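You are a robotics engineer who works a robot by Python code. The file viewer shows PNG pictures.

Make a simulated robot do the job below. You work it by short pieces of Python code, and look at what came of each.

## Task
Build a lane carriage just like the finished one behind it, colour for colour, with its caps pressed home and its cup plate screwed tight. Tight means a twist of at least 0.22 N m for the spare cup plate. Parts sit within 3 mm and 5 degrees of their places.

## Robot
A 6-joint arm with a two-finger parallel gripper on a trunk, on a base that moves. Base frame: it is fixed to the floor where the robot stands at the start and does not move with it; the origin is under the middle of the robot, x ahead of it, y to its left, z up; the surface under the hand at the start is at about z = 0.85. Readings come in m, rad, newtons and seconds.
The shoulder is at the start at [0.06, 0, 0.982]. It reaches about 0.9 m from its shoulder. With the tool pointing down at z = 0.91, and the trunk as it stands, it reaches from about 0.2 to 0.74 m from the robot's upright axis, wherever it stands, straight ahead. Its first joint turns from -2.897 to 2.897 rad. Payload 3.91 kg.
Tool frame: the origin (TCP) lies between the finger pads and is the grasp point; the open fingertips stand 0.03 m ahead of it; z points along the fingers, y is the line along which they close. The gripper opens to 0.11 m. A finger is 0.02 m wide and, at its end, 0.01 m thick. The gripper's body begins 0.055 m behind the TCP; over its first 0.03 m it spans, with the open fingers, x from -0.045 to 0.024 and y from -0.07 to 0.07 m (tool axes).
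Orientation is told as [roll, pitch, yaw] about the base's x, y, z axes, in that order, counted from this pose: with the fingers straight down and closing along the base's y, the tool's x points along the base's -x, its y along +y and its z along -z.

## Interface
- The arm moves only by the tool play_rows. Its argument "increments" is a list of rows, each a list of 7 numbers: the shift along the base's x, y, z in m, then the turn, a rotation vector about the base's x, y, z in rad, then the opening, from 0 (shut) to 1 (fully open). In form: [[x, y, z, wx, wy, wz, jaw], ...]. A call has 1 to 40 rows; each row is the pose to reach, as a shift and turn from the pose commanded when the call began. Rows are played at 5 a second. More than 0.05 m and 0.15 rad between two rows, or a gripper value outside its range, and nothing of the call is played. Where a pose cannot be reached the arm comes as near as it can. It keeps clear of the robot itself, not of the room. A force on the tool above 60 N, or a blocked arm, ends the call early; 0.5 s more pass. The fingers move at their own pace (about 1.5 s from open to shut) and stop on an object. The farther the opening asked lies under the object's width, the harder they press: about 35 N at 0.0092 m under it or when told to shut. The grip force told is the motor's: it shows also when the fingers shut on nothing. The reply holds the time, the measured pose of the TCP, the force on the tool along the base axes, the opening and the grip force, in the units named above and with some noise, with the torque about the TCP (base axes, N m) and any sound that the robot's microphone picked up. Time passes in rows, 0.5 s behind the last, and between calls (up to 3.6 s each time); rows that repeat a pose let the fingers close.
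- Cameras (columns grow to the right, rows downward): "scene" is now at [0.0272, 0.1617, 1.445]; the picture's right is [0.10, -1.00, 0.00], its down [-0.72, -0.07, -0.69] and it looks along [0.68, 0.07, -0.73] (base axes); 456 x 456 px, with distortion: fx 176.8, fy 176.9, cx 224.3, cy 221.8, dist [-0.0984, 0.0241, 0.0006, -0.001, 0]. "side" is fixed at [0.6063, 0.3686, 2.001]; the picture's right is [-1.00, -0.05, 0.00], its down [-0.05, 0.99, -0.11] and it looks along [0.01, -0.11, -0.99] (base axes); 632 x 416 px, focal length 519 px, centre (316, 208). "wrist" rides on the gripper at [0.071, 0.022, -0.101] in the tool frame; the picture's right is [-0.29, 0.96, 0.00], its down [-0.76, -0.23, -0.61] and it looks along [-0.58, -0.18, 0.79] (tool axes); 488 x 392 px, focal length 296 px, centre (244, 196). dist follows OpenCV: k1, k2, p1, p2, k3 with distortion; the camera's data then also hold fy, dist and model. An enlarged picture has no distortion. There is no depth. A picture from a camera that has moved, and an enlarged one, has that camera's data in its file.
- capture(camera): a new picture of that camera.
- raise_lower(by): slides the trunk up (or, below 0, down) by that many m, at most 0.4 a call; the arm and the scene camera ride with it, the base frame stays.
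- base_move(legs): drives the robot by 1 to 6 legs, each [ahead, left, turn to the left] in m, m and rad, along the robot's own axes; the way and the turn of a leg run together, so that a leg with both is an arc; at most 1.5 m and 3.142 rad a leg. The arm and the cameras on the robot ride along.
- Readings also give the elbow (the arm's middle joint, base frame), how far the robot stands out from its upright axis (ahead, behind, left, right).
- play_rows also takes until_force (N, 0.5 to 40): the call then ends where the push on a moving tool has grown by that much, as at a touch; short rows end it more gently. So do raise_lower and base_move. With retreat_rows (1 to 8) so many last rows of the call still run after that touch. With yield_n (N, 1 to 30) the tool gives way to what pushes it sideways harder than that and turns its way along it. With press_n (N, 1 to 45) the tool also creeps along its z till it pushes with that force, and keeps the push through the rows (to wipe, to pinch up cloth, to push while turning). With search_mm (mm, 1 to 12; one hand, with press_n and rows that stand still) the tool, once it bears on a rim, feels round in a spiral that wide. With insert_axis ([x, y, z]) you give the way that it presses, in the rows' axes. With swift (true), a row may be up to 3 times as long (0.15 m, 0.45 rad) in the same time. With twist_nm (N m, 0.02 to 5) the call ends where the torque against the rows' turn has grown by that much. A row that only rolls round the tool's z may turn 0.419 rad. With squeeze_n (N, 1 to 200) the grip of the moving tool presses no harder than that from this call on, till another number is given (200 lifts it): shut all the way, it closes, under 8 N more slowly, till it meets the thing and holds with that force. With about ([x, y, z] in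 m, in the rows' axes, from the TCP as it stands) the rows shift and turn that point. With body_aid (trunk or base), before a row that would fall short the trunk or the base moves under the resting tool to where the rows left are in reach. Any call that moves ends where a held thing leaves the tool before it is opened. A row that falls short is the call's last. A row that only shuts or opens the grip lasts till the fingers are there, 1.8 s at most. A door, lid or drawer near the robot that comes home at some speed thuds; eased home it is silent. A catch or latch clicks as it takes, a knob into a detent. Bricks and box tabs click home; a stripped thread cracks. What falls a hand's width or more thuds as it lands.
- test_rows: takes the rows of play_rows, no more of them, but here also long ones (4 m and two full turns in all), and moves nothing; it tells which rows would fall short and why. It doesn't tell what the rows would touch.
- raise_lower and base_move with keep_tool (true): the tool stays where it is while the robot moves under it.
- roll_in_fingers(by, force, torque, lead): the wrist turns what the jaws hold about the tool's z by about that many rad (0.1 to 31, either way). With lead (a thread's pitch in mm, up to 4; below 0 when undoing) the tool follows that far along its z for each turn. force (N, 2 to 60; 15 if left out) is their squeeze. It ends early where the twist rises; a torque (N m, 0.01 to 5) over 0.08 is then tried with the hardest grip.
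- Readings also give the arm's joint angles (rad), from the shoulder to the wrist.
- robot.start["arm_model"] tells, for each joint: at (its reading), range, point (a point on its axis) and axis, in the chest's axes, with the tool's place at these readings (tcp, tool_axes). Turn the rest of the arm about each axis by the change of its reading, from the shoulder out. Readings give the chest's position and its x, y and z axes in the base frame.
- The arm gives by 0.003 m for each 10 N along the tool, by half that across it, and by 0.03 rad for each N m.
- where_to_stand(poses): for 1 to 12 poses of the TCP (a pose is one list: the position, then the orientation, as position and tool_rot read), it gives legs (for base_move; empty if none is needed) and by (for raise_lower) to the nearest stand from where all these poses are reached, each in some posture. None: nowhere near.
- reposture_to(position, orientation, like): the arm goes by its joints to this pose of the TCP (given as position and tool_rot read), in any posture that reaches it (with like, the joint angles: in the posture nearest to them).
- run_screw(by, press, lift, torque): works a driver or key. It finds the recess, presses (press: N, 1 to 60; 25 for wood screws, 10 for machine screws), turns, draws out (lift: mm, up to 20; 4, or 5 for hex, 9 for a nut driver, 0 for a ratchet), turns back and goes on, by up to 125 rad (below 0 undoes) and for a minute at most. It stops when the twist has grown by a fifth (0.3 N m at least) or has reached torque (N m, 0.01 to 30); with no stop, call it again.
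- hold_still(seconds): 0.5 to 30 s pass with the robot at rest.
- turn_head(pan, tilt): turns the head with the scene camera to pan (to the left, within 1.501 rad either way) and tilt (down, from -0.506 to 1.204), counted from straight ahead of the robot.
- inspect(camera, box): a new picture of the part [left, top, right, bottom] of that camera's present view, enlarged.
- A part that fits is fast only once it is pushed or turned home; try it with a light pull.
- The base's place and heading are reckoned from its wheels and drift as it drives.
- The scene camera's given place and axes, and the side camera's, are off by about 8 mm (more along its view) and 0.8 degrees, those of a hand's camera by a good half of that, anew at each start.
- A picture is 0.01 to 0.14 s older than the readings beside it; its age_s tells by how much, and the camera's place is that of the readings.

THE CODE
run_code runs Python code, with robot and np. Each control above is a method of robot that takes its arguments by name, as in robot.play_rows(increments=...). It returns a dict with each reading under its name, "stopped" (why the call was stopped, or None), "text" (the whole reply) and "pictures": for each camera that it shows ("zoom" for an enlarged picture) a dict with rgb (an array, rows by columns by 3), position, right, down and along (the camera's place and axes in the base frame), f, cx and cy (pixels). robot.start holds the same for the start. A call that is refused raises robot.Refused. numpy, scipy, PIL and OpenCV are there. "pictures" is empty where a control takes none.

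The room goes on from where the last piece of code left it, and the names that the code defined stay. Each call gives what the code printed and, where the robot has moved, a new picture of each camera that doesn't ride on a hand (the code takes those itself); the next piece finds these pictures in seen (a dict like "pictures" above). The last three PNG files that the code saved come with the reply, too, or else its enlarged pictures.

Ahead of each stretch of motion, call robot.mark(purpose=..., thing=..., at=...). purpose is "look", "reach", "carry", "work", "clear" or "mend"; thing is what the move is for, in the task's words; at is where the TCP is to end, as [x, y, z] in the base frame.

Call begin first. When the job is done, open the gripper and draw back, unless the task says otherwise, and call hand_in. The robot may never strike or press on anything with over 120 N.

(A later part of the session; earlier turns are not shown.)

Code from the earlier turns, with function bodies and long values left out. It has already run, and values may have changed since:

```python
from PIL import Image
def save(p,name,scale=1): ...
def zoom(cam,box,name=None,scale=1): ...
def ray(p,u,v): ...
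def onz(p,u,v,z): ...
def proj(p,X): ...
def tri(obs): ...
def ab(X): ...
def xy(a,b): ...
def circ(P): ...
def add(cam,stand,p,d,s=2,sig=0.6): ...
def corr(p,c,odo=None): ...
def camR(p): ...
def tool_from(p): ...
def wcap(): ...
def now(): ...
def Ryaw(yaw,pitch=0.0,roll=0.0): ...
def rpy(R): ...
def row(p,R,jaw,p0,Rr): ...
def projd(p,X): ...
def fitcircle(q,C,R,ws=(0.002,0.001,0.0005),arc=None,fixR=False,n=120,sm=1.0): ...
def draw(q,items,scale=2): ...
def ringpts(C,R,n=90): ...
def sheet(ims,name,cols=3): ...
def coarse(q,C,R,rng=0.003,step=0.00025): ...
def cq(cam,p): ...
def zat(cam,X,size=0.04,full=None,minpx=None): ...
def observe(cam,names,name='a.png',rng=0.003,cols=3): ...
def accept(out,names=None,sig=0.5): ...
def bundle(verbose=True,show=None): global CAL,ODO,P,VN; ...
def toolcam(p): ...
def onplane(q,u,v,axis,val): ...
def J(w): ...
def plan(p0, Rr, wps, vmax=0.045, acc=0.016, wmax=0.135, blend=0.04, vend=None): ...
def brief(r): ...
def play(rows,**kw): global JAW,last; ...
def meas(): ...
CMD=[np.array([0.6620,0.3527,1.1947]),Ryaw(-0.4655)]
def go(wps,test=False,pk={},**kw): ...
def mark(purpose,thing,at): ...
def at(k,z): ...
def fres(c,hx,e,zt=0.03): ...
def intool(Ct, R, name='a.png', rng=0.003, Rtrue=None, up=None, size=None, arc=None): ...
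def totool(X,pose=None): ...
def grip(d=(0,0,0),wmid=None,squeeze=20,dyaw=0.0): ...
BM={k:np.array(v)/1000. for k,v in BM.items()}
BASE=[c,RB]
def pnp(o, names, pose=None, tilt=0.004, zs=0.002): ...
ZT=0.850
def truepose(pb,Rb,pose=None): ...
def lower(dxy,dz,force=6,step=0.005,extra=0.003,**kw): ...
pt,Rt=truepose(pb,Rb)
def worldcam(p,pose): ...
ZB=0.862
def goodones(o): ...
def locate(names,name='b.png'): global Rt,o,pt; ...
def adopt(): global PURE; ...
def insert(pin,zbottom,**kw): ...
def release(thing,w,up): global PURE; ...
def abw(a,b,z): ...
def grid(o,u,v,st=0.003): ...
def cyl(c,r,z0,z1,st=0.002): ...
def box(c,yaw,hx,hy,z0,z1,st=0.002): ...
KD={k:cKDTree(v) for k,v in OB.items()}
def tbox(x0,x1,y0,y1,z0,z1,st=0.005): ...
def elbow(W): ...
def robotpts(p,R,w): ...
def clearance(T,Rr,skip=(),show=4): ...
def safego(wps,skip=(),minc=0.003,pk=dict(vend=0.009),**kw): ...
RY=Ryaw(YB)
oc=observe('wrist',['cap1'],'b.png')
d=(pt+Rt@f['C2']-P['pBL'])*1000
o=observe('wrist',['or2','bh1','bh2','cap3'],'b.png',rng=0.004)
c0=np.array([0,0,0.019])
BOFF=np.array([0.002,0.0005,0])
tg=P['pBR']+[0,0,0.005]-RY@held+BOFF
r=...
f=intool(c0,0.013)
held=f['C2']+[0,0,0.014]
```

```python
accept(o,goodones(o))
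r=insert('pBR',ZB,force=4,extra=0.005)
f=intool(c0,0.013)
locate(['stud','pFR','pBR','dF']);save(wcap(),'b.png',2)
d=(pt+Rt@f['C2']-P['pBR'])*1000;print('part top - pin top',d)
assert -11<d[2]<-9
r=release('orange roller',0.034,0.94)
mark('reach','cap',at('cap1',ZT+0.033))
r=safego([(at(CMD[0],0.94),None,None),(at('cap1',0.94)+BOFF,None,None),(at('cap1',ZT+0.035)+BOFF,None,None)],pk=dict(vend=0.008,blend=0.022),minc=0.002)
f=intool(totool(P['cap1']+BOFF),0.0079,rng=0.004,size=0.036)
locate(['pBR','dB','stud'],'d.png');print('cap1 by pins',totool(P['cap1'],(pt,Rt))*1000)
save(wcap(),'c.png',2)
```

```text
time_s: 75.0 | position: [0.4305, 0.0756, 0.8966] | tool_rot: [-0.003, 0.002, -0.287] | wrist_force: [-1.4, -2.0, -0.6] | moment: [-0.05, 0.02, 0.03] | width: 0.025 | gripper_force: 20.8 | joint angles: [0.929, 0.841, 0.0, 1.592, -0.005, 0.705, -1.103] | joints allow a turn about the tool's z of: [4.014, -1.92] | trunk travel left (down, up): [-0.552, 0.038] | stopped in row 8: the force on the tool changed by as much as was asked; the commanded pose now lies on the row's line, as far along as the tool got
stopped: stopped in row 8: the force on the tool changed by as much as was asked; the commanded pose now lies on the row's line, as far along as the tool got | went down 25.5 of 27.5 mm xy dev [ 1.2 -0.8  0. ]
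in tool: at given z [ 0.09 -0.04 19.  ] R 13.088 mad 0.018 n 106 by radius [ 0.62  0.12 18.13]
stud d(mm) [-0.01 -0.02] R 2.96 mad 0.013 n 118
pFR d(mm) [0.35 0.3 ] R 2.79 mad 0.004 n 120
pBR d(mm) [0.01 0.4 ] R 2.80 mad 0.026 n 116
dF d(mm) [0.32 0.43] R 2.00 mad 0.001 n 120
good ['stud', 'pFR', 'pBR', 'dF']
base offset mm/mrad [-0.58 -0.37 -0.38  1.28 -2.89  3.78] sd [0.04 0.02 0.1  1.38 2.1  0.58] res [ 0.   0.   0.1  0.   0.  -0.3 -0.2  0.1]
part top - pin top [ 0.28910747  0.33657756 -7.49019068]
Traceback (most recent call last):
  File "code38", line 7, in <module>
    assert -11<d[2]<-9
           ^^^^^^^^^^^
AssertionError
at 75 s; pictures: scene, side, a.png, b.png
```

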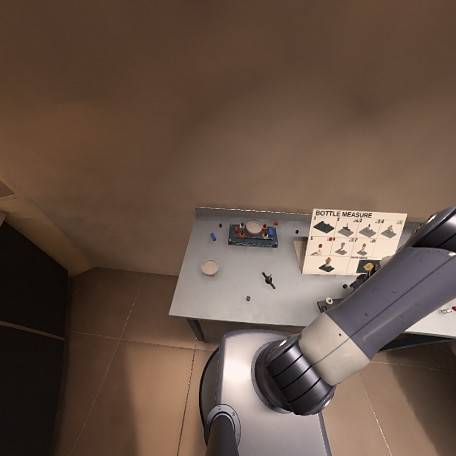

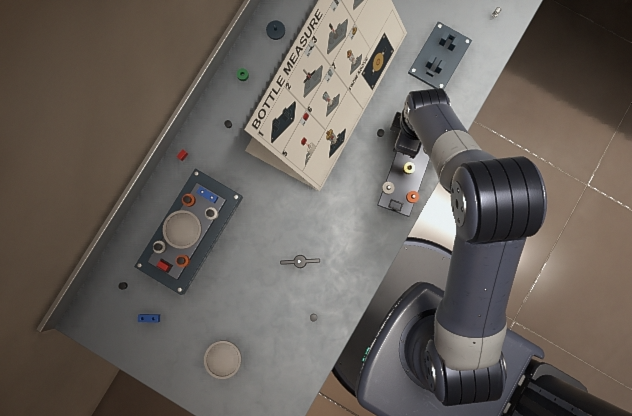

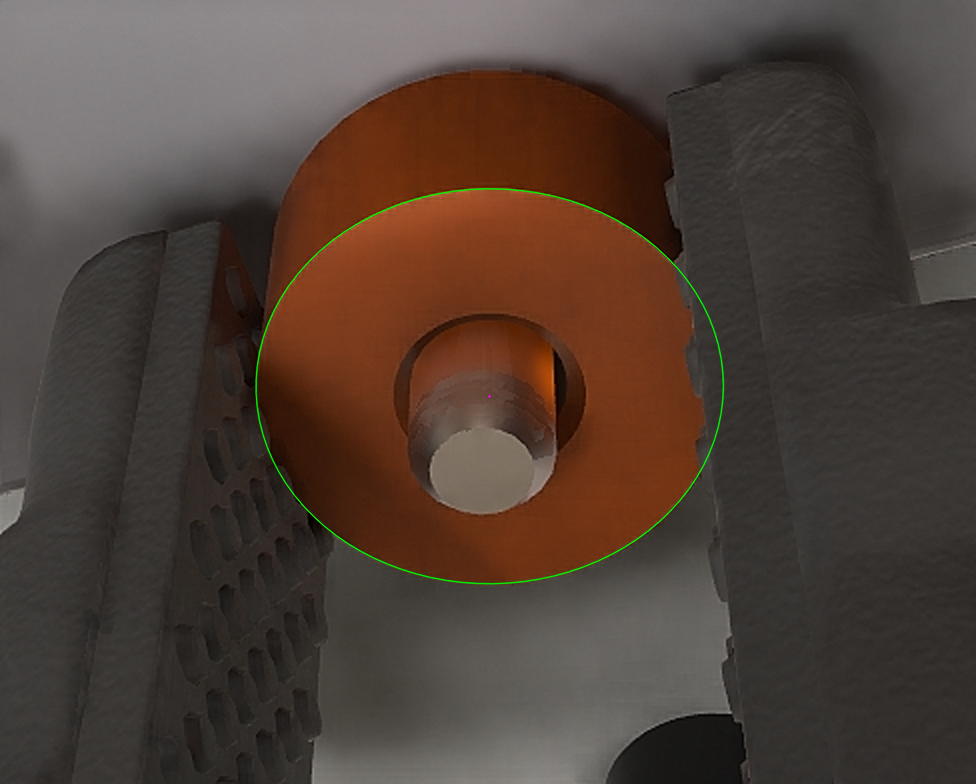

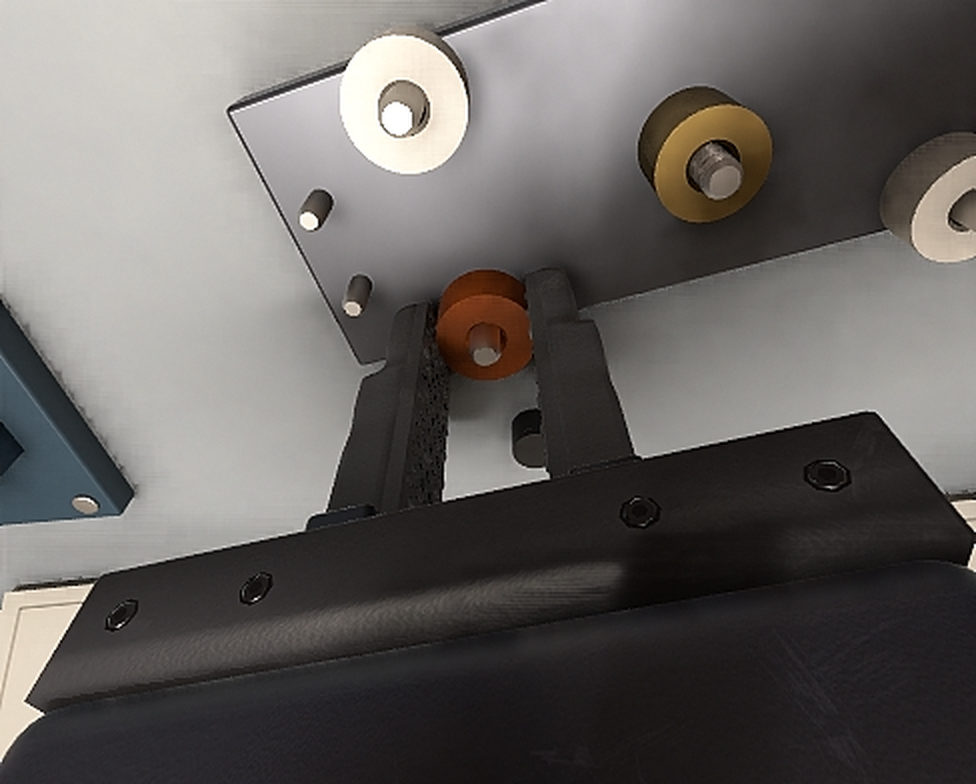

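```python
adopt();d=np.array([-0.0003,-0.0003,-0.0027]);r=play([np.r_[d,0,0,0,0]]);CMD[0]=CMD[0]+d
f=intool(c0,0.013)
locate(['stud','pFR','pBR','dF']);save(wcap(),'b.png',2)
d=(pt+Rt@f['C2']-P['pBR'])*1000;print('part top - pin top',d)
assert -11<d[2]<-8.8
r=release('orange roller',0.034,0.94)
mark('reach','cap',at('cap1',ZT+0.033))
r=safego([(at(CMD[0],0.94),None,None),(at('cap1',0.94)+BOFF,None,None),(at('cap1',ZT+0.035)+BOFF,None,None)],pk=dict(vend=0.008,blend=0.022),minc=0.002)
f=intool(totool(P['cap1']+BOFF),0.0079,rng=0.004,size=0.036)
locate(['pBR','dB','stud'],'d.png');print('cap1 by pins',totool(P['cap1'],(pt,Rt))*1000)
save(wcap(),'c.png',2)
```

```text
time_s: 75.4 | position: [0.4302, 0.0767, 0.8945] | tool_rot: [-0.005, 0.001, -0.286] | wrist_force: [-2.0, -1.4, 0.5] | moment: [-0.04, 0.08, -0.02] | width: 0.025 | gripper_force: 20.9 | joint angles: [0.929, 0.846, 0.0, 1.59, -0.005, 0.7, -1.103] | joints allow a turn about the tool's z of: [4.014, -1.92] | trunk travel left (down, up): [-0.552, 0.038]
in tool: at given z [ 0.08 -0.03 19.  ] R 13.091 mad 0.018 n 105 by radius [ 0.64  0.13 18.11]
stud d(mm) [ 2.27 -0.74] R 3.02 mad 0.017 n 117
pFR d(mm) [ 1.75 -1.23] R 2.83 mad 0.015 n 120
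pBR d(mm) [ 2.4  -1.49] R 2.84 mad 0.019 n 116
dF d(mm) [ 1.8  -1.62] R 2.04 mad 0.001 n 120
good ['stud', 'pFR', 'pBR', 'dF']
base offset mm/mrad [-0.62 -0.35 -0.47  1.4  -2.71  3.81] sd [0.04 0.02 0.1  1.37 1.8  0.59] res [ 0.1 -0.   0.2  0.1 -0.2 -0.3 -0.1  0.2]
part top - pin top [ 0.28773229  0.32157815 -9.63554475]
local offset [-1.52265078  0.11148963 -0.        ]
time_s: 76.0 | position: [0.4311, 0.0766, 0.8933] | tool_rot: [-0.004, 0.001, -0.286] | wrist_force: [-0.6, -0.6, 0.8] | mean force: [-0.38, -0.67, 0.55] | moment: [0.01, -0.01, 0.01] | width: 0.0338 | gripper_force: 0.0 | joint angles: [0.927, 0.848, 0.0, 1.592, -0.005, 0.7, -1.101] | joints allow a turn about the tool's z of: [4.014, -1.92] | trunk travel left (down, up): [-0.552, 0.038]
max reach 0.475; [(('pBR', 'fingers'), np.float64(3.6), 0.0), (('base', 'fingers'), np.float64(5.8), 0.0), (('cap1', 'fingers'), np.float64(8.0), 7.0), (('pFR', 'fingers'), np.float64(38.6), 0.0)]
time_s: 78.2 | position: [0.4851, 0.0617, 0.8849] | tool_rot: [-0.003, 0.001, -0.288] | wrist_force: [0.1, -0.2, -0.7] | moment: [0.0, -0.03, 0.04] | width: 0.0338 | gripper_force: 0.0 | joint angles: [0.819, 0.913, 0.0, 1.485, -0.005, 0.74, -0.991] | joints allow a turn about the tool's z of: [4.014, -1.92] | trunk travel left (down, up): [-0.552, 0.038]
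cmd [0.4859 0.0625 0.885 ] [ 0.     0.    -0.284] cam-cmd [0.2 1.2 0.1] [-2.1  4.1 -4. ] read-cmd [-0.8 -0.8 -0.1]
in tool: at given z [ 1.61 -1.24 22.22] R 7.806 mad 0.030 n 118 by radius [ 0.67 -1.53 23.82]
pBR d(mm) [0.92 0.36] R 2.80 mad 0.003 n 120
dB d(mm) [0.93 0.34] R 2.01 mad 0.002 n 120
stud not in view
good ['pBR', 'dB']
base offset mm/mrad [ 0.49 -1.15 -0.65  0.25 -0.13  3.6 ] sd [0.17 0.1  0.55 3.89 3.99 2.14] res [ 0.  0. -0. -0.]
cap1 by pins [ 0.77574408 -1.69222669 22.88472386]
at 78 s; pictures: scene, side, a.png, d.png, c.png
```

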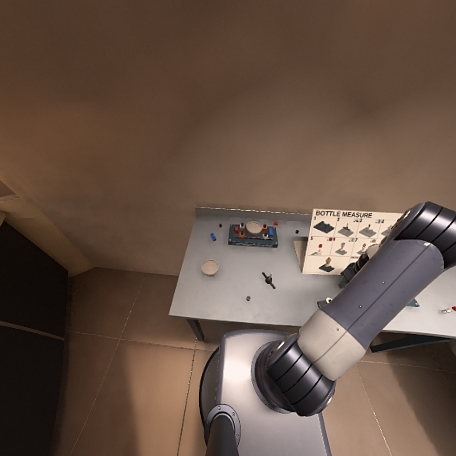

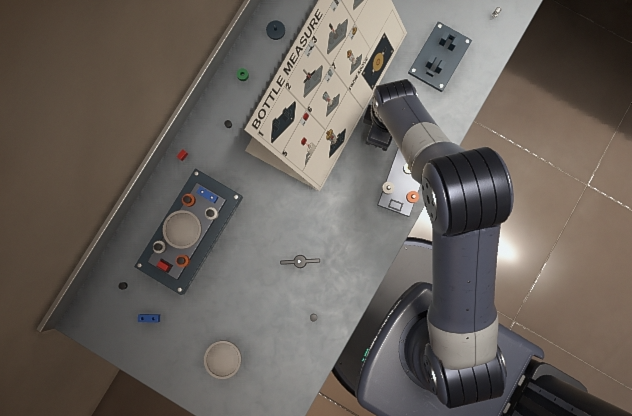

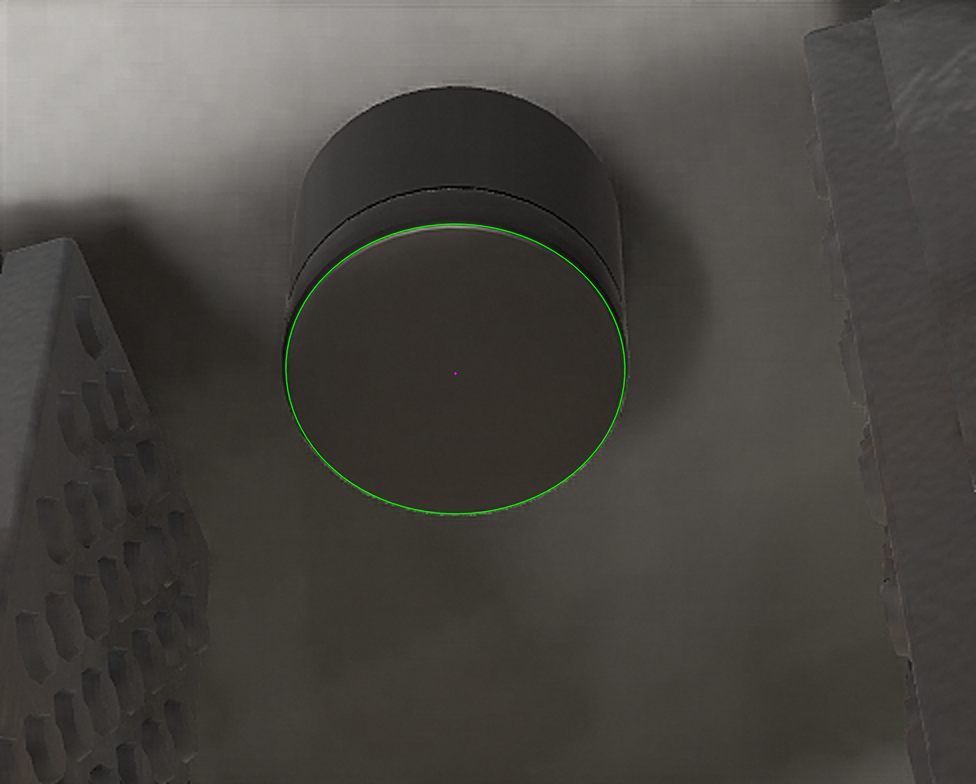

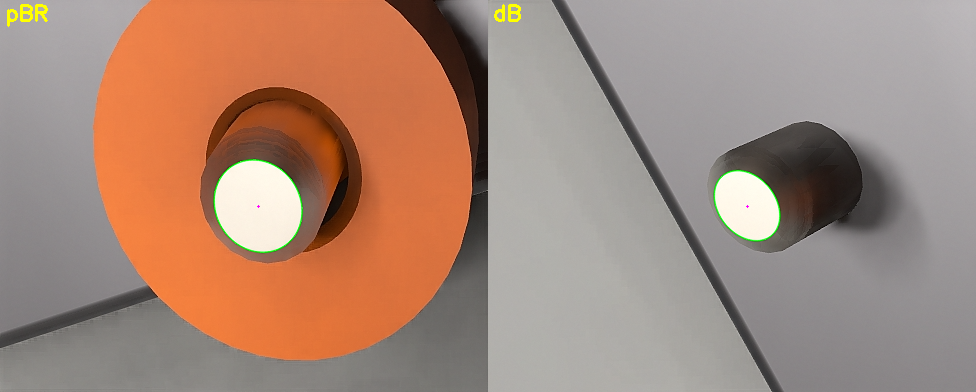

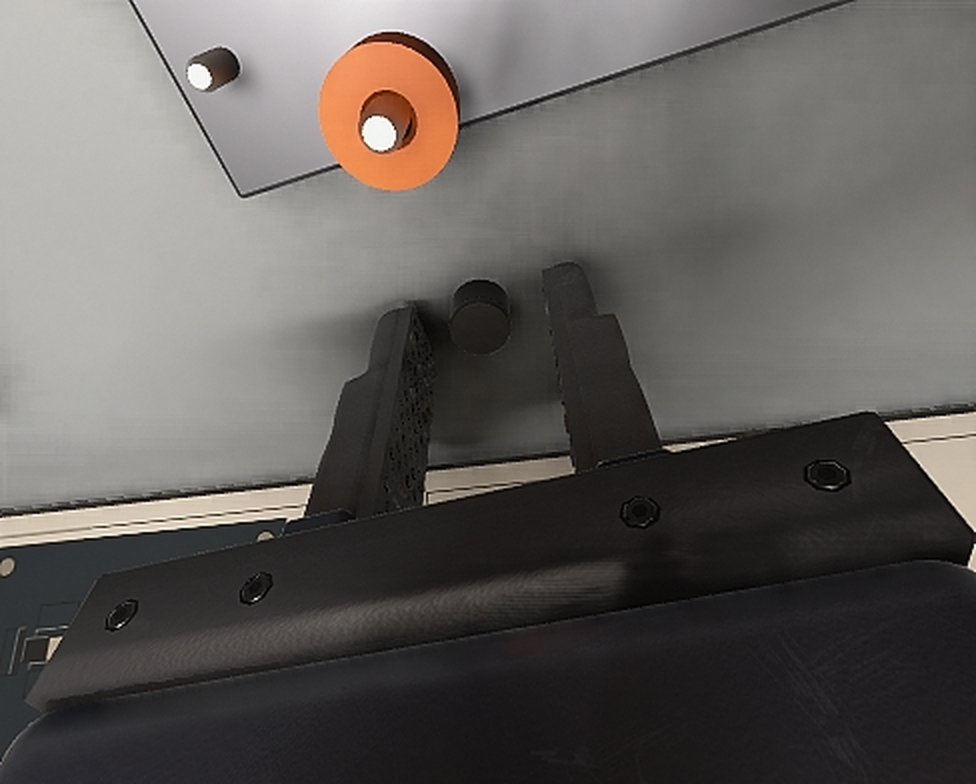

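```python
q=f['q'];zb=totool(at('cap1',0.8502),(pt,Rt))[2];print('table in tool z',zb)
a0=np.arctan2(q['position'][1],q['position'][0])
fb=fitcircle(q,[0.0008,-0.0015,zb],0.008,ws=(0.001,0.0004),arc=[(a0-1.35,a0+1.35)]);print('bottom',fb['C']*1000,fb['R']*1000,fb['mad']*1000)
fb=fitcircle(q,fb['C'],0.008,ws=(0.0004,),arc=[(a0-1.35,a0+1.35)],fixR=True);print('bottom',fb['C']*1000,fb['mad']*1000)
for h in (0.0125,0.013,0.0135):
    ft=fitcircle(q,fb['C']-[0,0,h],0.008,ws=(0.0007,0.0004),arc=[(a0+np.pi-1.4,a0+np.pi+1.4)],fixR=True);print(h,(ft['C']-fb['C'])*1000,ft['mad']*1000)
im=draw(q,[(ringpts(fb['C'],.008),(0,255,0),True),(ringpts(fb['C']-[0,0,.010],.008),(255,255,0),True),(ringpts(fb['C']-[0,0,.013],.008),(255,0,0),True)],2);Image.fromarray(im).save('a.png')
```

```text
table in tool z 0.03546192909131498
bottom [ 1.43409594 -1.26260128 35.46192909] 8.008131614187828 0.010492613473112554
bottom [ 1.44437697 -1.26005169 35.46192909] 0.00876251970313019
0.0125 [ -0.08405519  -0.07272854 -12.5       ] 0.025407788466519365
0.013 [  0.2463089    0.03422776 -13.        ] 0.026335263033398608
0.0135 [  0.57603241   0.14227051 -13.5       ] 0.027233427639913703
at 78 s; pictures: a.png
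```

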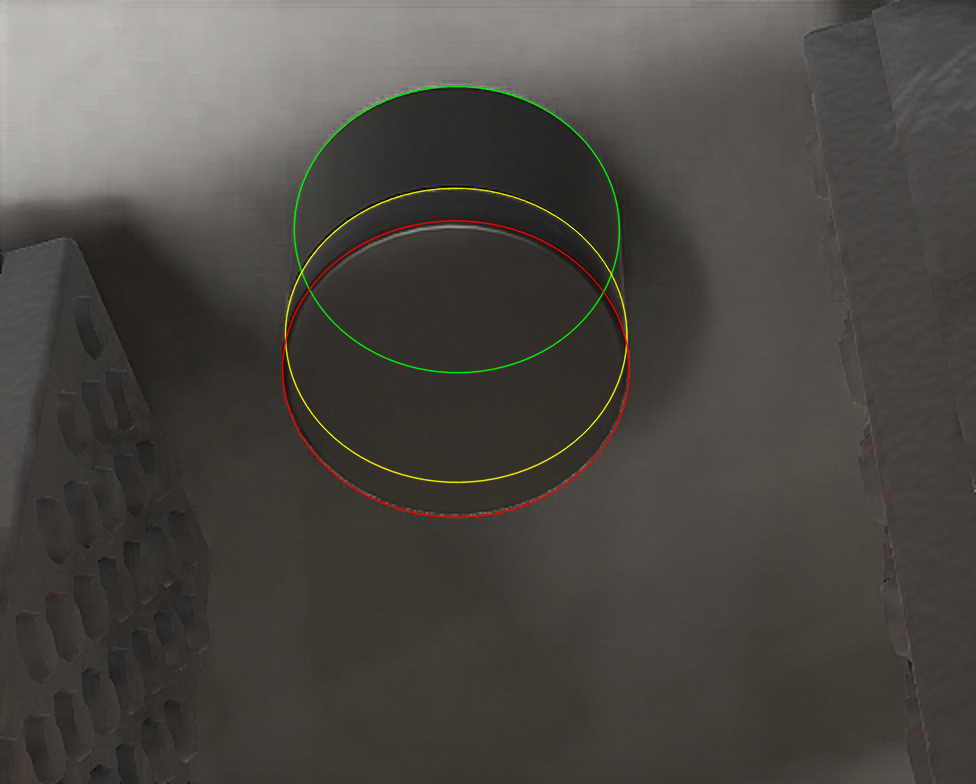

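```python
def capfit(Cb,Q=np.eye(3),name='a.png',rng=0.002):
    # Cb: bottom centre in the tool frame; Q: cap axes in the tool frame (z down the cap)
    full=wcap();q=toolcam(full);mid=np.array(Cb)-Q[:,2]*0.006;u,v=proj(q,mid);h=33
    p=zoom('wrist',[int(u-h),int(v-h),int(u+h),int(v+h)]);q=toolcam(p)
    q.update(position=Q.T@q['position'],right=Q.T@q['right'],down=Q.T@q['down'],along=Q.T@q['along']);C=Q.T@np.array(Cb)
    a0=np.arctan2(*(q['position']-C)[[1,0]])
    Ct=coarse(q,C-[0,0,.0128],.0079,rng,0.0002);C=Ct+[0,0,.0128]
    fr=fitcircle(q,C,.008,ws=(0.0008,0.0004),arc=[(a0-1.35,a0+1.35)])
    fb=fitcircle(q,C,.008,ws=(0.0008,0.0004),arc=[(a0-1.2,a0+1.0)],fixR=True)
    ft=fitcircle(q,C-[0,0,.01265],.008,ws=(0.0008,0.0004),arc=[(a0+np.pi-1.0,a0+np.pi+1.2)],fixR=True)
    q2=dict(q);q2['rgb']=np.uint8(255*(q['rgb']/255)**0.65)
    Image.fromarray(draw(q2,[(ringpts(fb['C'],.008),(0,255,0),True),(ringpts(fb['C']-[0,0,.010],.008)[::3],(255,255,0),None),(ringpts(fb['C']-[0,0,.0127],.008),(255,0,0),True)],2)).save(name)
    print('cap bottom (tool)',(Q@fb['C']*1000).round(2),'mad %.3f'%(fb['mad']*1000),'top-bottom',((ft['C']-fb['C'])*1000).round(2),'mad %.3f'%(ft['mad']*1000),'free R %.2f'%(fr['R']*1000))
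    return Q@fb['C']
r=grip(CMD[1]@(fb['C']-[0,0,0.0326]),0.026,squeeze=200);del KD['cap1'];HELDW=0.016
assert 0.011<r['width']<0.018
locate(['pBR','dB'],'d.png');zb=totool(at('cap1',0.8502),(pt,Rt))[2]
held=capfit([0,0,zb])
mark('carry','cap',at('pFR',0.876)-RY@held)
tg=P['pFR']+[0,0,0.004]-RY@held+BOFF
r=safego([(at(CMD[0],0.948),None,None),(at(tg,0.948),RY,None),(tg,None,None)],skip=['pFR'],pk=dict(vend=0.008,blend=0.025))
held=capfit(held)
locate(['pBL','stud','pBR','pFL']);save(wcap(),'c.png',2)
print('part-pin',(pt+Rt@held-P['pFR'])*1000)
```

```text
time_s: 78.9 | position: [0.4841, 0.0605, 0.8825] | tool_rot: [-0.003, 0.001, -0.288] | wrist_force: [-0.2, 0.2, -0.3] | moment: [-0.04, 0.01, 0.0] | width: 0.0147 | gripper_force: 35.1 | joint angles: [0.822, 0.918, 0.0, 1.484, -0.005, 0.737, -0.997] | joints allow a turn about the tool's z of: [4.014, -1.92] | trunk travel left (down, up): [-0.552, 0.038]
pBR d(mm) [0.18 0.73] R 2.83 mad 0.002 n 120
dB d(mm) [-0.03  0.48] R 2.03 mad 0.001 n 120
good ['pBR', 'dB']
base offset mm/mrad [ 0.71 -1.01 -1.04  0.39 -0.18  4.19] sd [0.18 0.1  0.54 3.93 3.99 2.19] res [ 0.  0. -0. -0.]
cap bottom (tool) [-2.400e-01  3.000e-02  3.299e+01] mad 0.008 top-bottom [ -0.    -0.09 -12.65] mad 0.017 free R 8.03
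max reach 0.475; [(('base', 'fingers'), np.float64(20.5), 8.0), (('pBR', 'fingers'), np.float64(26.6), 2.75)]
time_s: 81.1 | position: [0.3765, 0.0938, 0.9235] | tool_rot: [-0.003, 0.001, -0.288] | wrist_force: [-0.2, -0.9, 0.1] | moment: [0.01, 0.02, 0.0] | width: 0.0147 | gripper_force: 35.3 | joint angles: [1.047, 0.742, 0.0, 1.677, -0.005, 0.719, -1.222] | joints allow a turn about the tool's z of: [4.189, -1.745] | trunk travel left (down, up): [-0.552, 0.038]
cmd [0.3756 0.0947 0.923 ] [ 0.     0.    -0.284] cam-cmd [-0.2  0.8  1. ] [-2.2  3.2 -4.7] read-cmd [ 0.9 -0.9  0.5]
cap bottom (tool) [-2.400e-01  3.000e-02  3.299e+01] mad 0.009 top-bottom [ -0.08  -0.06 -12.65] mad 0.013 free R 7.98
pBL d(mm) [ 1.39 -0.26] R 2.82 mad 0.020 n 113
stud d(mm) [ 1.2  -0.47] R 3.01 mad 0.019 n 116
pBR d(mm) [-2.37 -1.03] R 2.99 mad 0.157 n 99
pFL d(mm) [ 1.1  -0.16] R 2.82 mad 0.010 n 117
good ['pBL', 'stud', 'pFL']
base offset mm/mrad [ 0.65 -0.94  0.09  0.64 -3.18  4.05] sd [0.09 0.04 0.12 1.62 1.3  0.91] res [-0.1 -0.1 -0.   0.1  0.1  0. ]
part-pin [1.1848076  1.61998377 4.07349868]
at 81 s; pictures: scene, side, a.png, b.png, c.png
```

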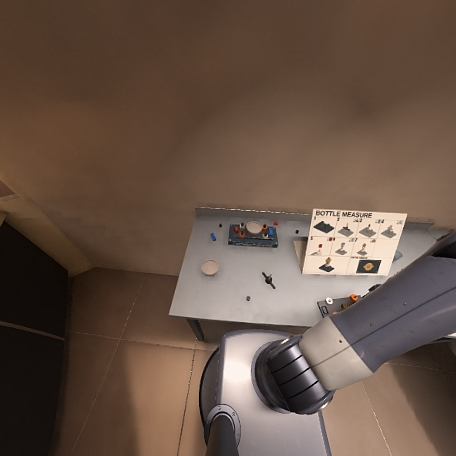

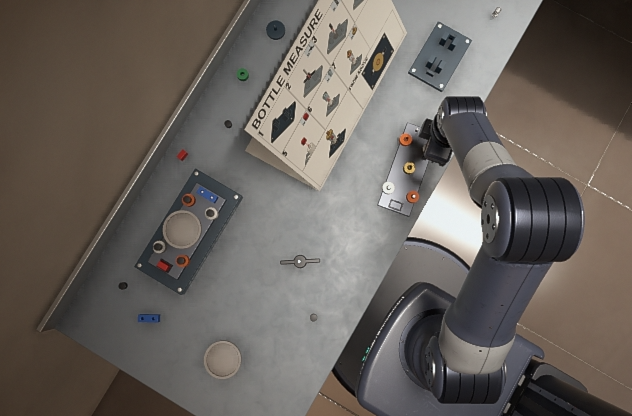

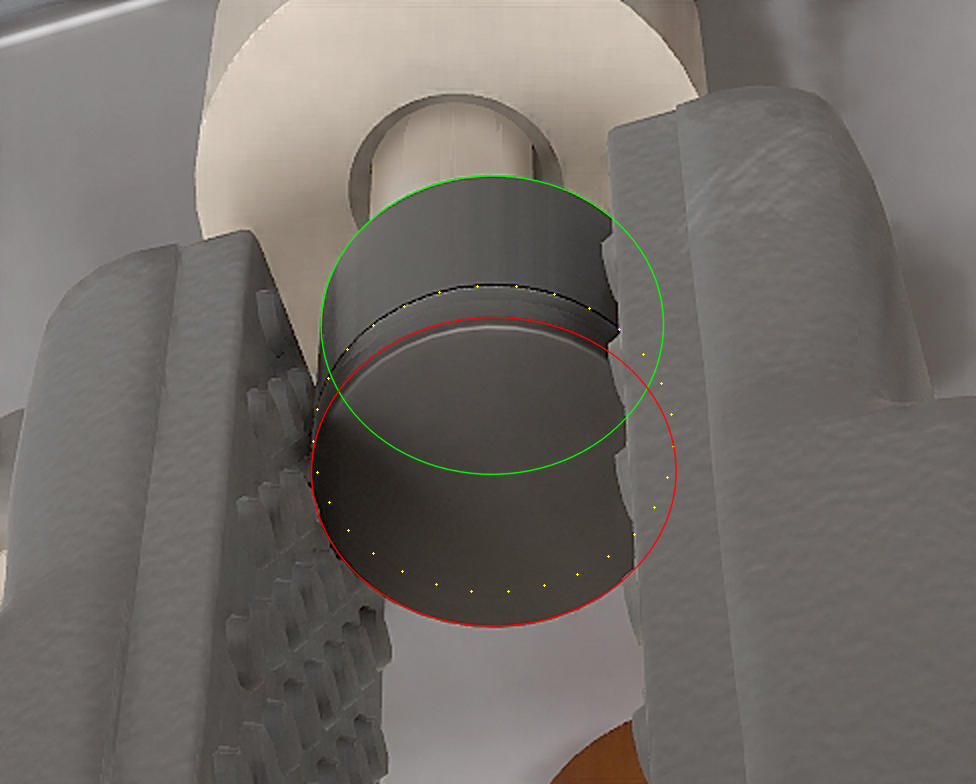

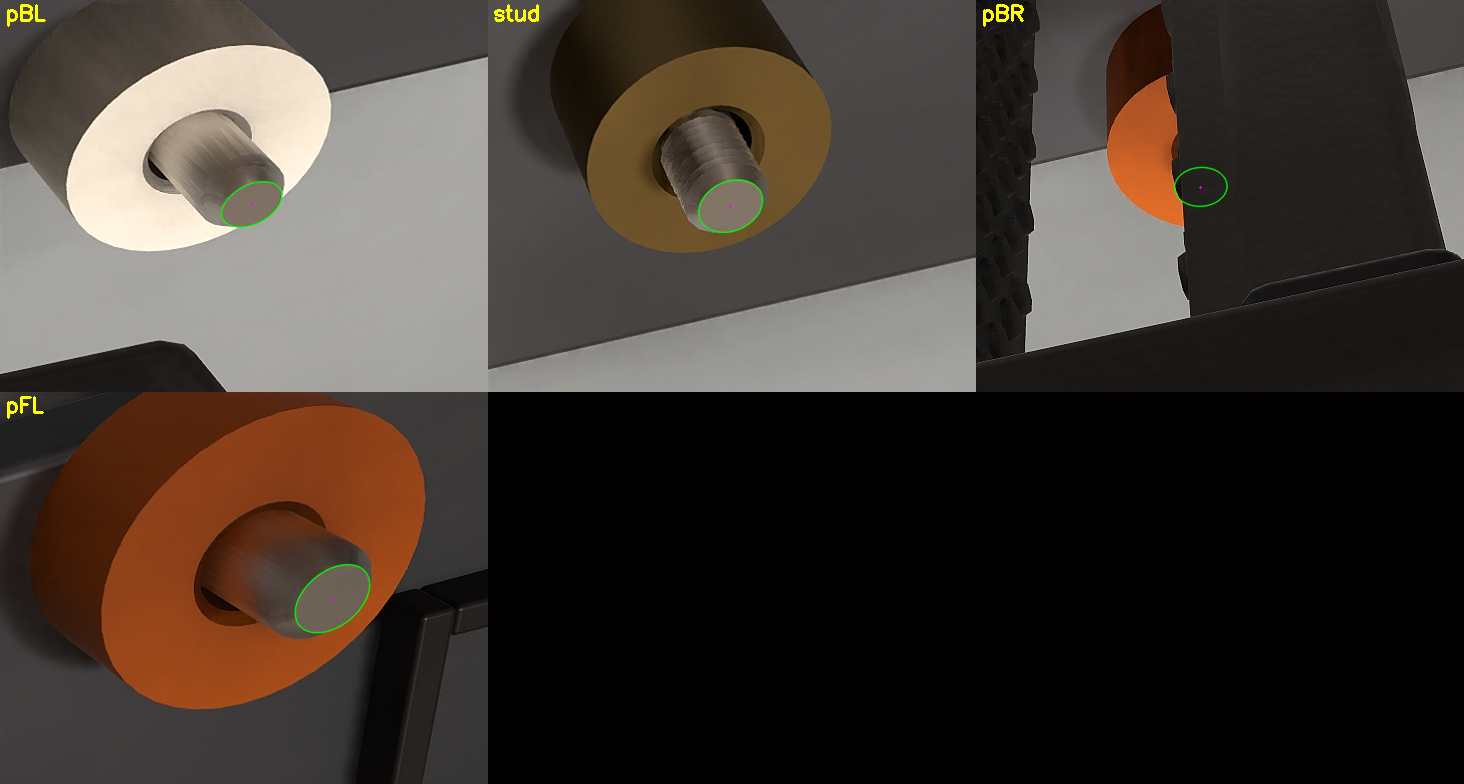

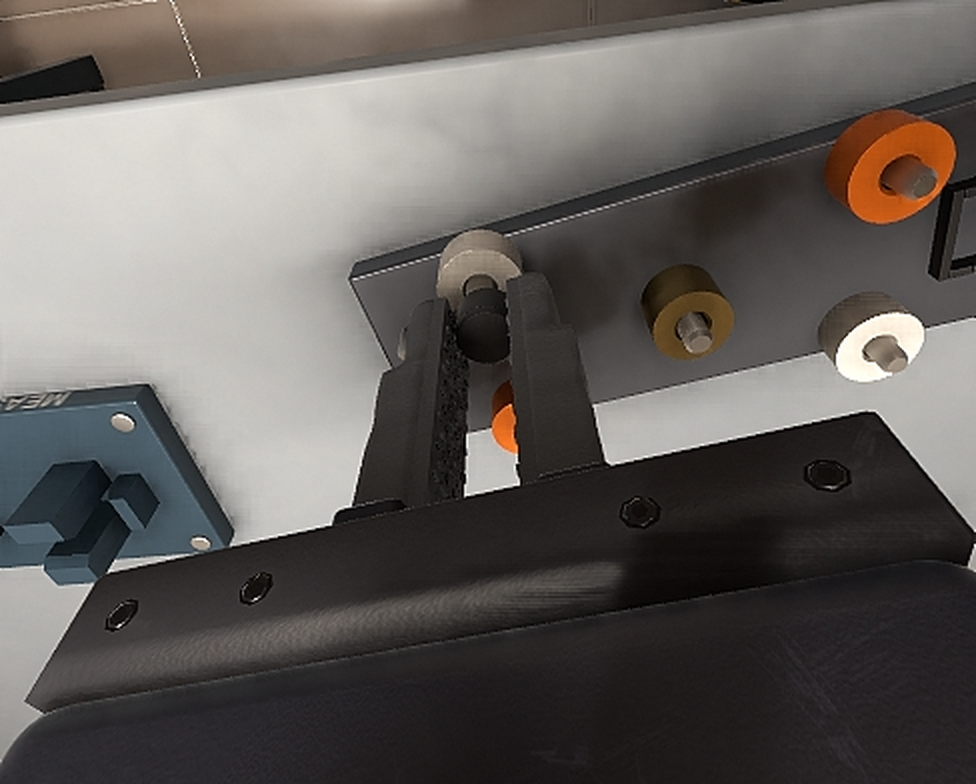

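```python
r=insert('pFR',0.876,force=7,step=0.003,extra=0.003)
held=capfit(held)
locate(['pBL','stud','pFL']);save(wcap(),'c.png',2)
print('part-pin',(pt+Rt@held-P['pFR'])*1000)
```

```text
time_s: 83.3 | position: [0.3739, 0.0913, 0.9108] | tool_rot: [-0.002, 0.001, -0.288] | wrist_force: [0.6, 1.9, 2.0] | moment: [0.04, -0.01, -0.01] | width: 0.0147 | gripper_force: 34.9 | joint angles: [1.051, 0.777, 0.0, 1.669, -0.005, 0.695, -1.225] | joints allow a turn about the tool's z of: [4.189, -1.745] | trunk travel left (down, up): [-0.552, 0.038] | stopped in row 8: the force on the tool changed by as much as was asked; the commanded pose now lies on the row's line, as far along as the tool got
stopped: stopped in row 8: the force on the tool changed by as much as was asked; the commanded pose now lies on the row's line, as far along as the tool got | went down 13.2 of 14.1 mm xy dev [ 0.6 -1.7  0. ]
cap bottom (tool) [-0.24  0.04 32.99] mad 0.011 top-bottom [ -0.03  -0.08 -12.65] mad 0.015 free R 8.05
pBL d(mm) [-0.9  -0.53] R 2.78 mad 0.022 n 113
stud d(mm) [-0.54  0.  ] R 2.96 mad 0.020 n 117
pFL d(mm) [-0.3  -0.64] R 2.79 mad 0.017 n 81
good ['pBL', 'stud', 'pFL']
base offset mm/mrad [-0.22  0.77 -0.42 -0.26 -2.96  4.33] sd [0.1  0.04 0.12 1.6  1.32 0.98] res [-0.1 -0.1 -0.1  0.1  0.1  0. ]
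part-pin [-0.01344535 -0.56288869 -8.61792675]
at 83 s; pictures: scene, side, a.png, b.png, c.png
```

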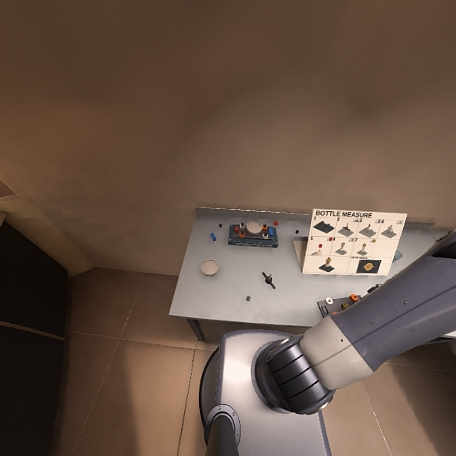

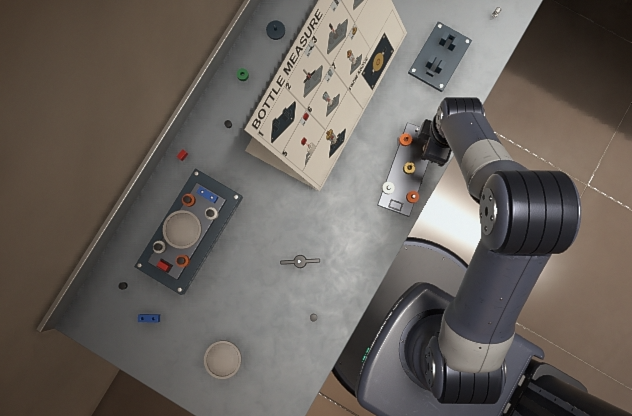

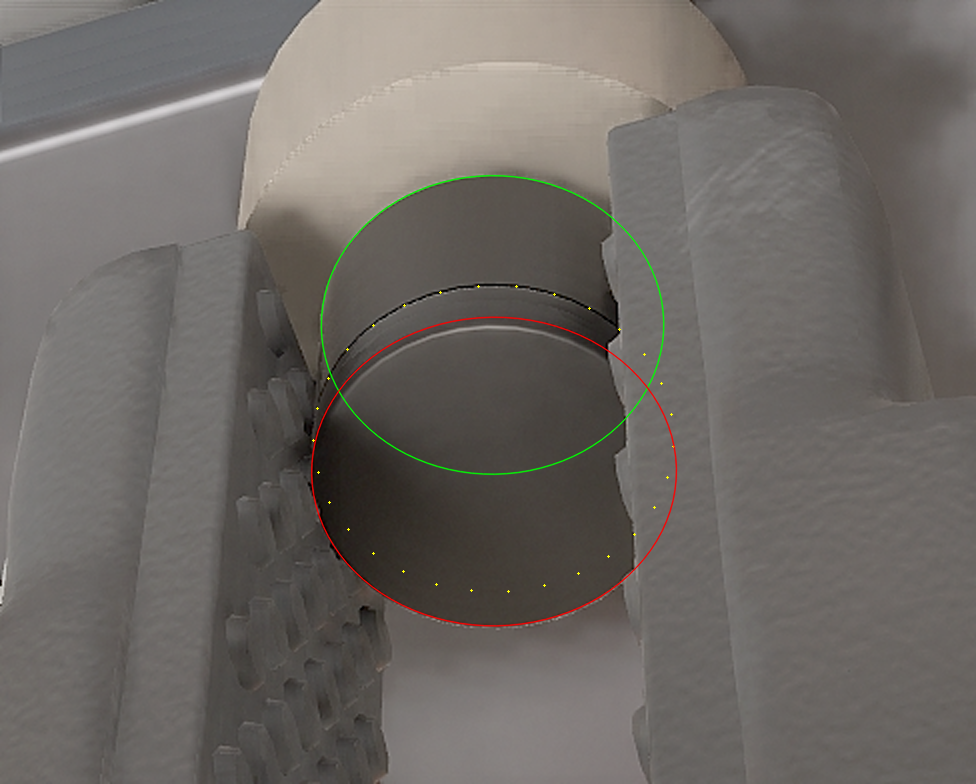

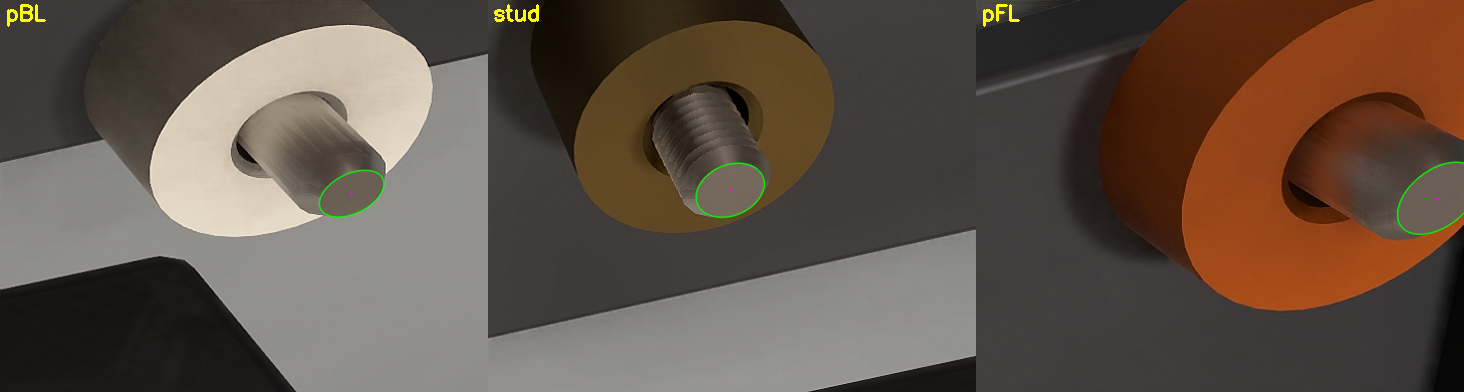

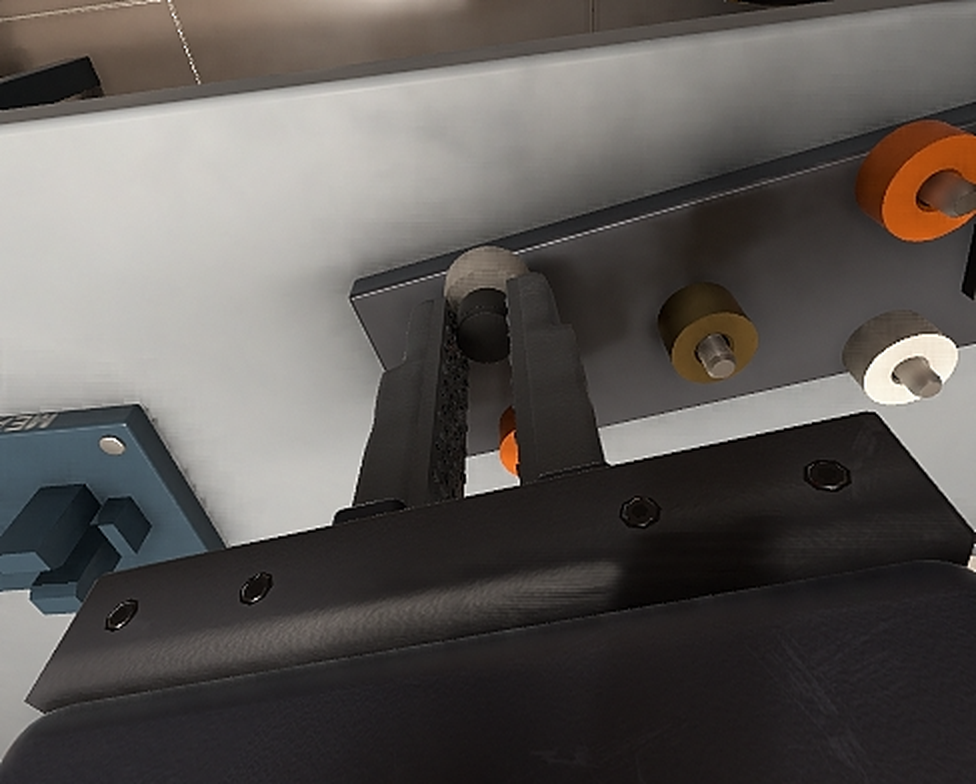

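```python
adopt();mark('work','cap',CMD[0])
d=np.array([0,0.0006,0])
r=play([np.r_[d,0,0,0,0]]*5,press_n=28);print(r['text']);CMD[0]=CMD[0]+d
held2=capfit(held)
locate(['pBL','stud','pFL']);save(wcap(),'c.png',2)
print('part-pin',(pt+Rt@held2-P['pFR'])*1000)
```

```text
time_s: 84.5 | position: [0.3746, 0.0931, 0.9083] | tool_rot: [-0.005, 0.001, -0.285] | wrist_force: [1.6, 4.8, 25.8] | mean force: [0.97, 4.07, 23.37] | moment: [0.14, -0.04, 0.01] | width: 0.0147 | gripper_force: 35.1 | joint angles: [1.051, 0.784, 0.0, 1.667, -0.003, 0.688, -1.227] | joints allow a turn about the tool's z of: [4.189, -1.745] | trunk travel left (down, up): [-0.552, 0.038] | heard: snap
time_s: 84.5
position: [0.3746, 0.0931, 0.9083]
tool_rot: [-0.005, 0.001, -0.285]
wrist_force: [1.6, 4.8, 25.8]
mean force: [0.97, 4.07, 23.37]
moment: [0.14, -0.04, 0.01]
width: 0.0147
gripper_force: 35.1
joint angles: [1.051, 0.784, 0.0, 1.667, -0.003, 0.688, -1.227]
elbow: [0.3638, 0.2828, 1.3908]
joints allow a turn about the tool's z of: [4.189, -1.745]
trunk travel left (down, up): [-0.552, 0.038]
robot x, y, heading: [0.3003, 0.5427, -0.46]
stands out: [0.327, 0.296, 0.296, 0.429]
chest position: [0.298, 0.546, 1.1106]
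chest axes: [[0.8937, -0.4487, 0.0005], [0.4487, 0.8937, -0.0007], [-0.0001, 0.0008, 1.0]]
head pan, tilt: [0.096, 0.813]
heard: snap
cap bottom (tool) [-0.65 -0.09 32.99] mad 0.010 top-bottom [ -0.2   -0.12 -12.65] mad 0.016 free R 8.08
pBL d(mm) [-0.43 -0.87] R 2.82 mad 0.019 n 113
stud d(mm) [-0.27 -0.98] R 2.99 mad 0.019 n 116
pFL not in view
good ['pBL', 'stud']
base offset mm/mrad [-0.68  0.23  2.67  0.73 -0.67  1.82] sd [0.59 0.05 0.64 4.06 4.04 2.85] res [-0. -0.  0.  0.]
part-pin [  0.93525058  -0.36241615 -11.22847376]
at 84 s; pictures: scene, side, a.png, b.png, c.png
```

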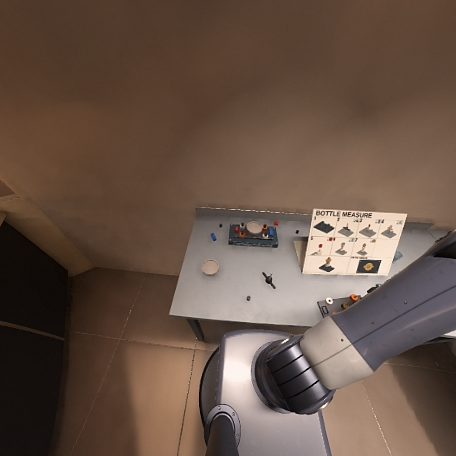

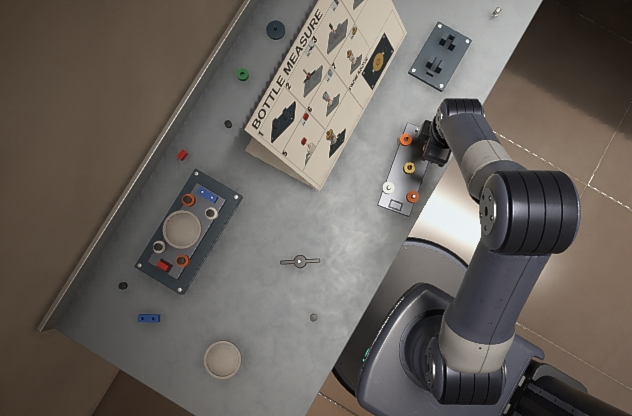

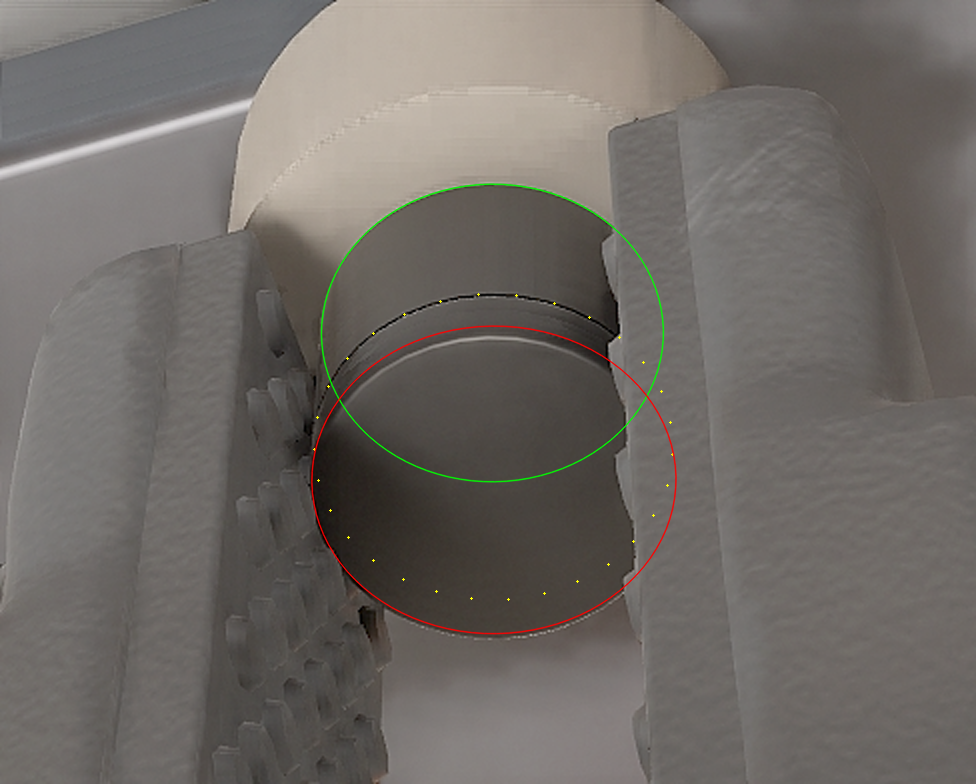

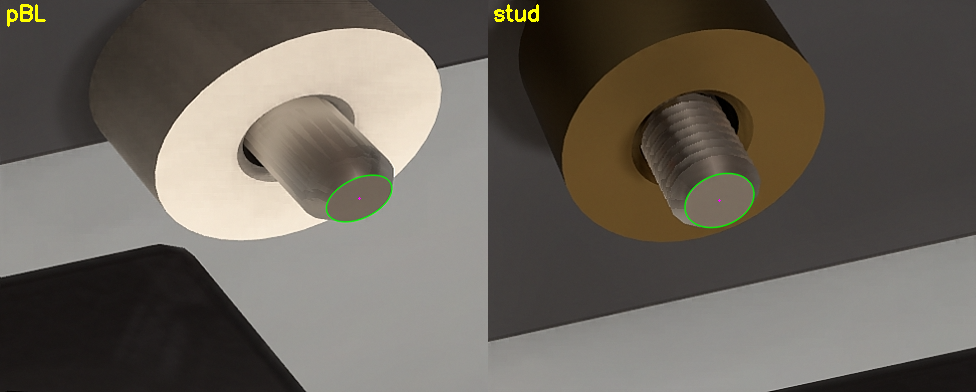

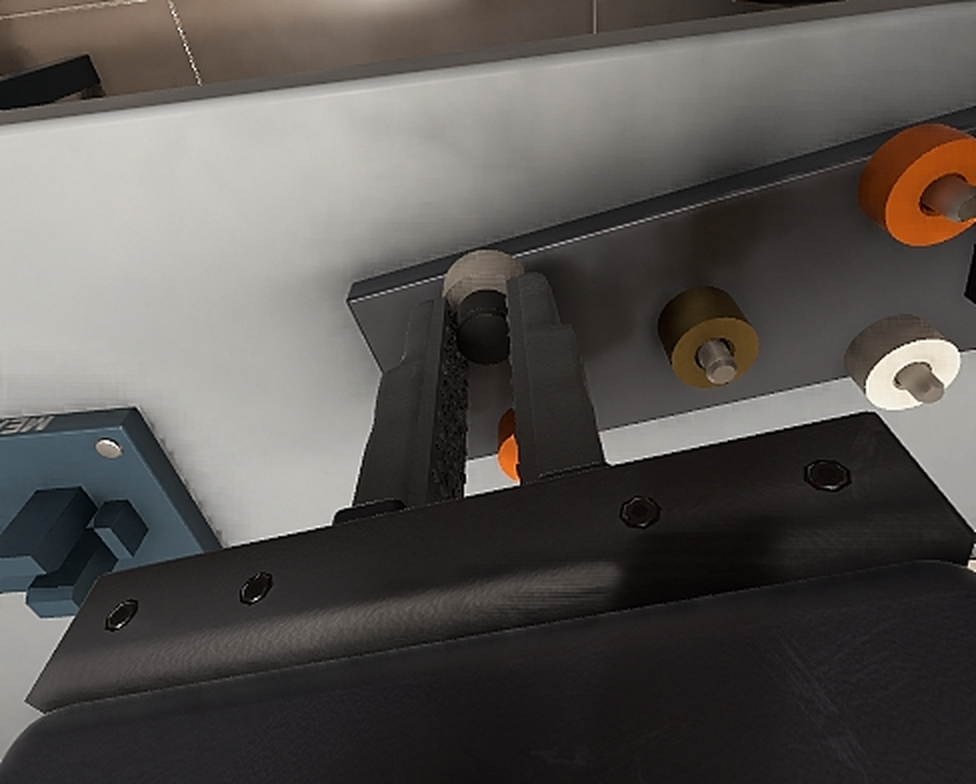

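```python
r=play([[0,0,0.003,0,0,0,0],[0,0,0.006,0,0,0,0]])
locate(['pBL','stud','pFL']);print('tool z',pt)
```

```text
time_s: 85.0 | position: [0.3746, 0.093, 0.9083] | tool_rot: [-0.003, 0.003, -0.285] | wrist_force: [1.1, 2.5, 11.3] | moment: [0.1, -0.02, -0.02] | width: 0.0147 | gripper_force: 35.6 | joint angles: [1.051, 0.782, 0.0, 1.669, -0.003, 0.689, -1.225] | joints allow a turn about the tool's z of: [4.189, -1.745] | trunk travel left (down, up): [-0.552, 0.038]
pBL d(mm) [-0.41 -0.83] R 2.81 mad 0.022 n 115
stud d(mm) [-0.25 -0.95] R 3.00 mad 0.019 n 115
pFL not in view
good ['pBL', 'stud']
base offset mm/mrad [-0.56  0.26  2.44  0.69 -0.63  2.58] sd [0.59 0.05 0.64 4.04 4.03 2.87] res [-0. -0.  0.  0.]
tool z [0.37399844 0.09411588 0.90802468]
at 85 s; pictures: scene, side, b.png
```

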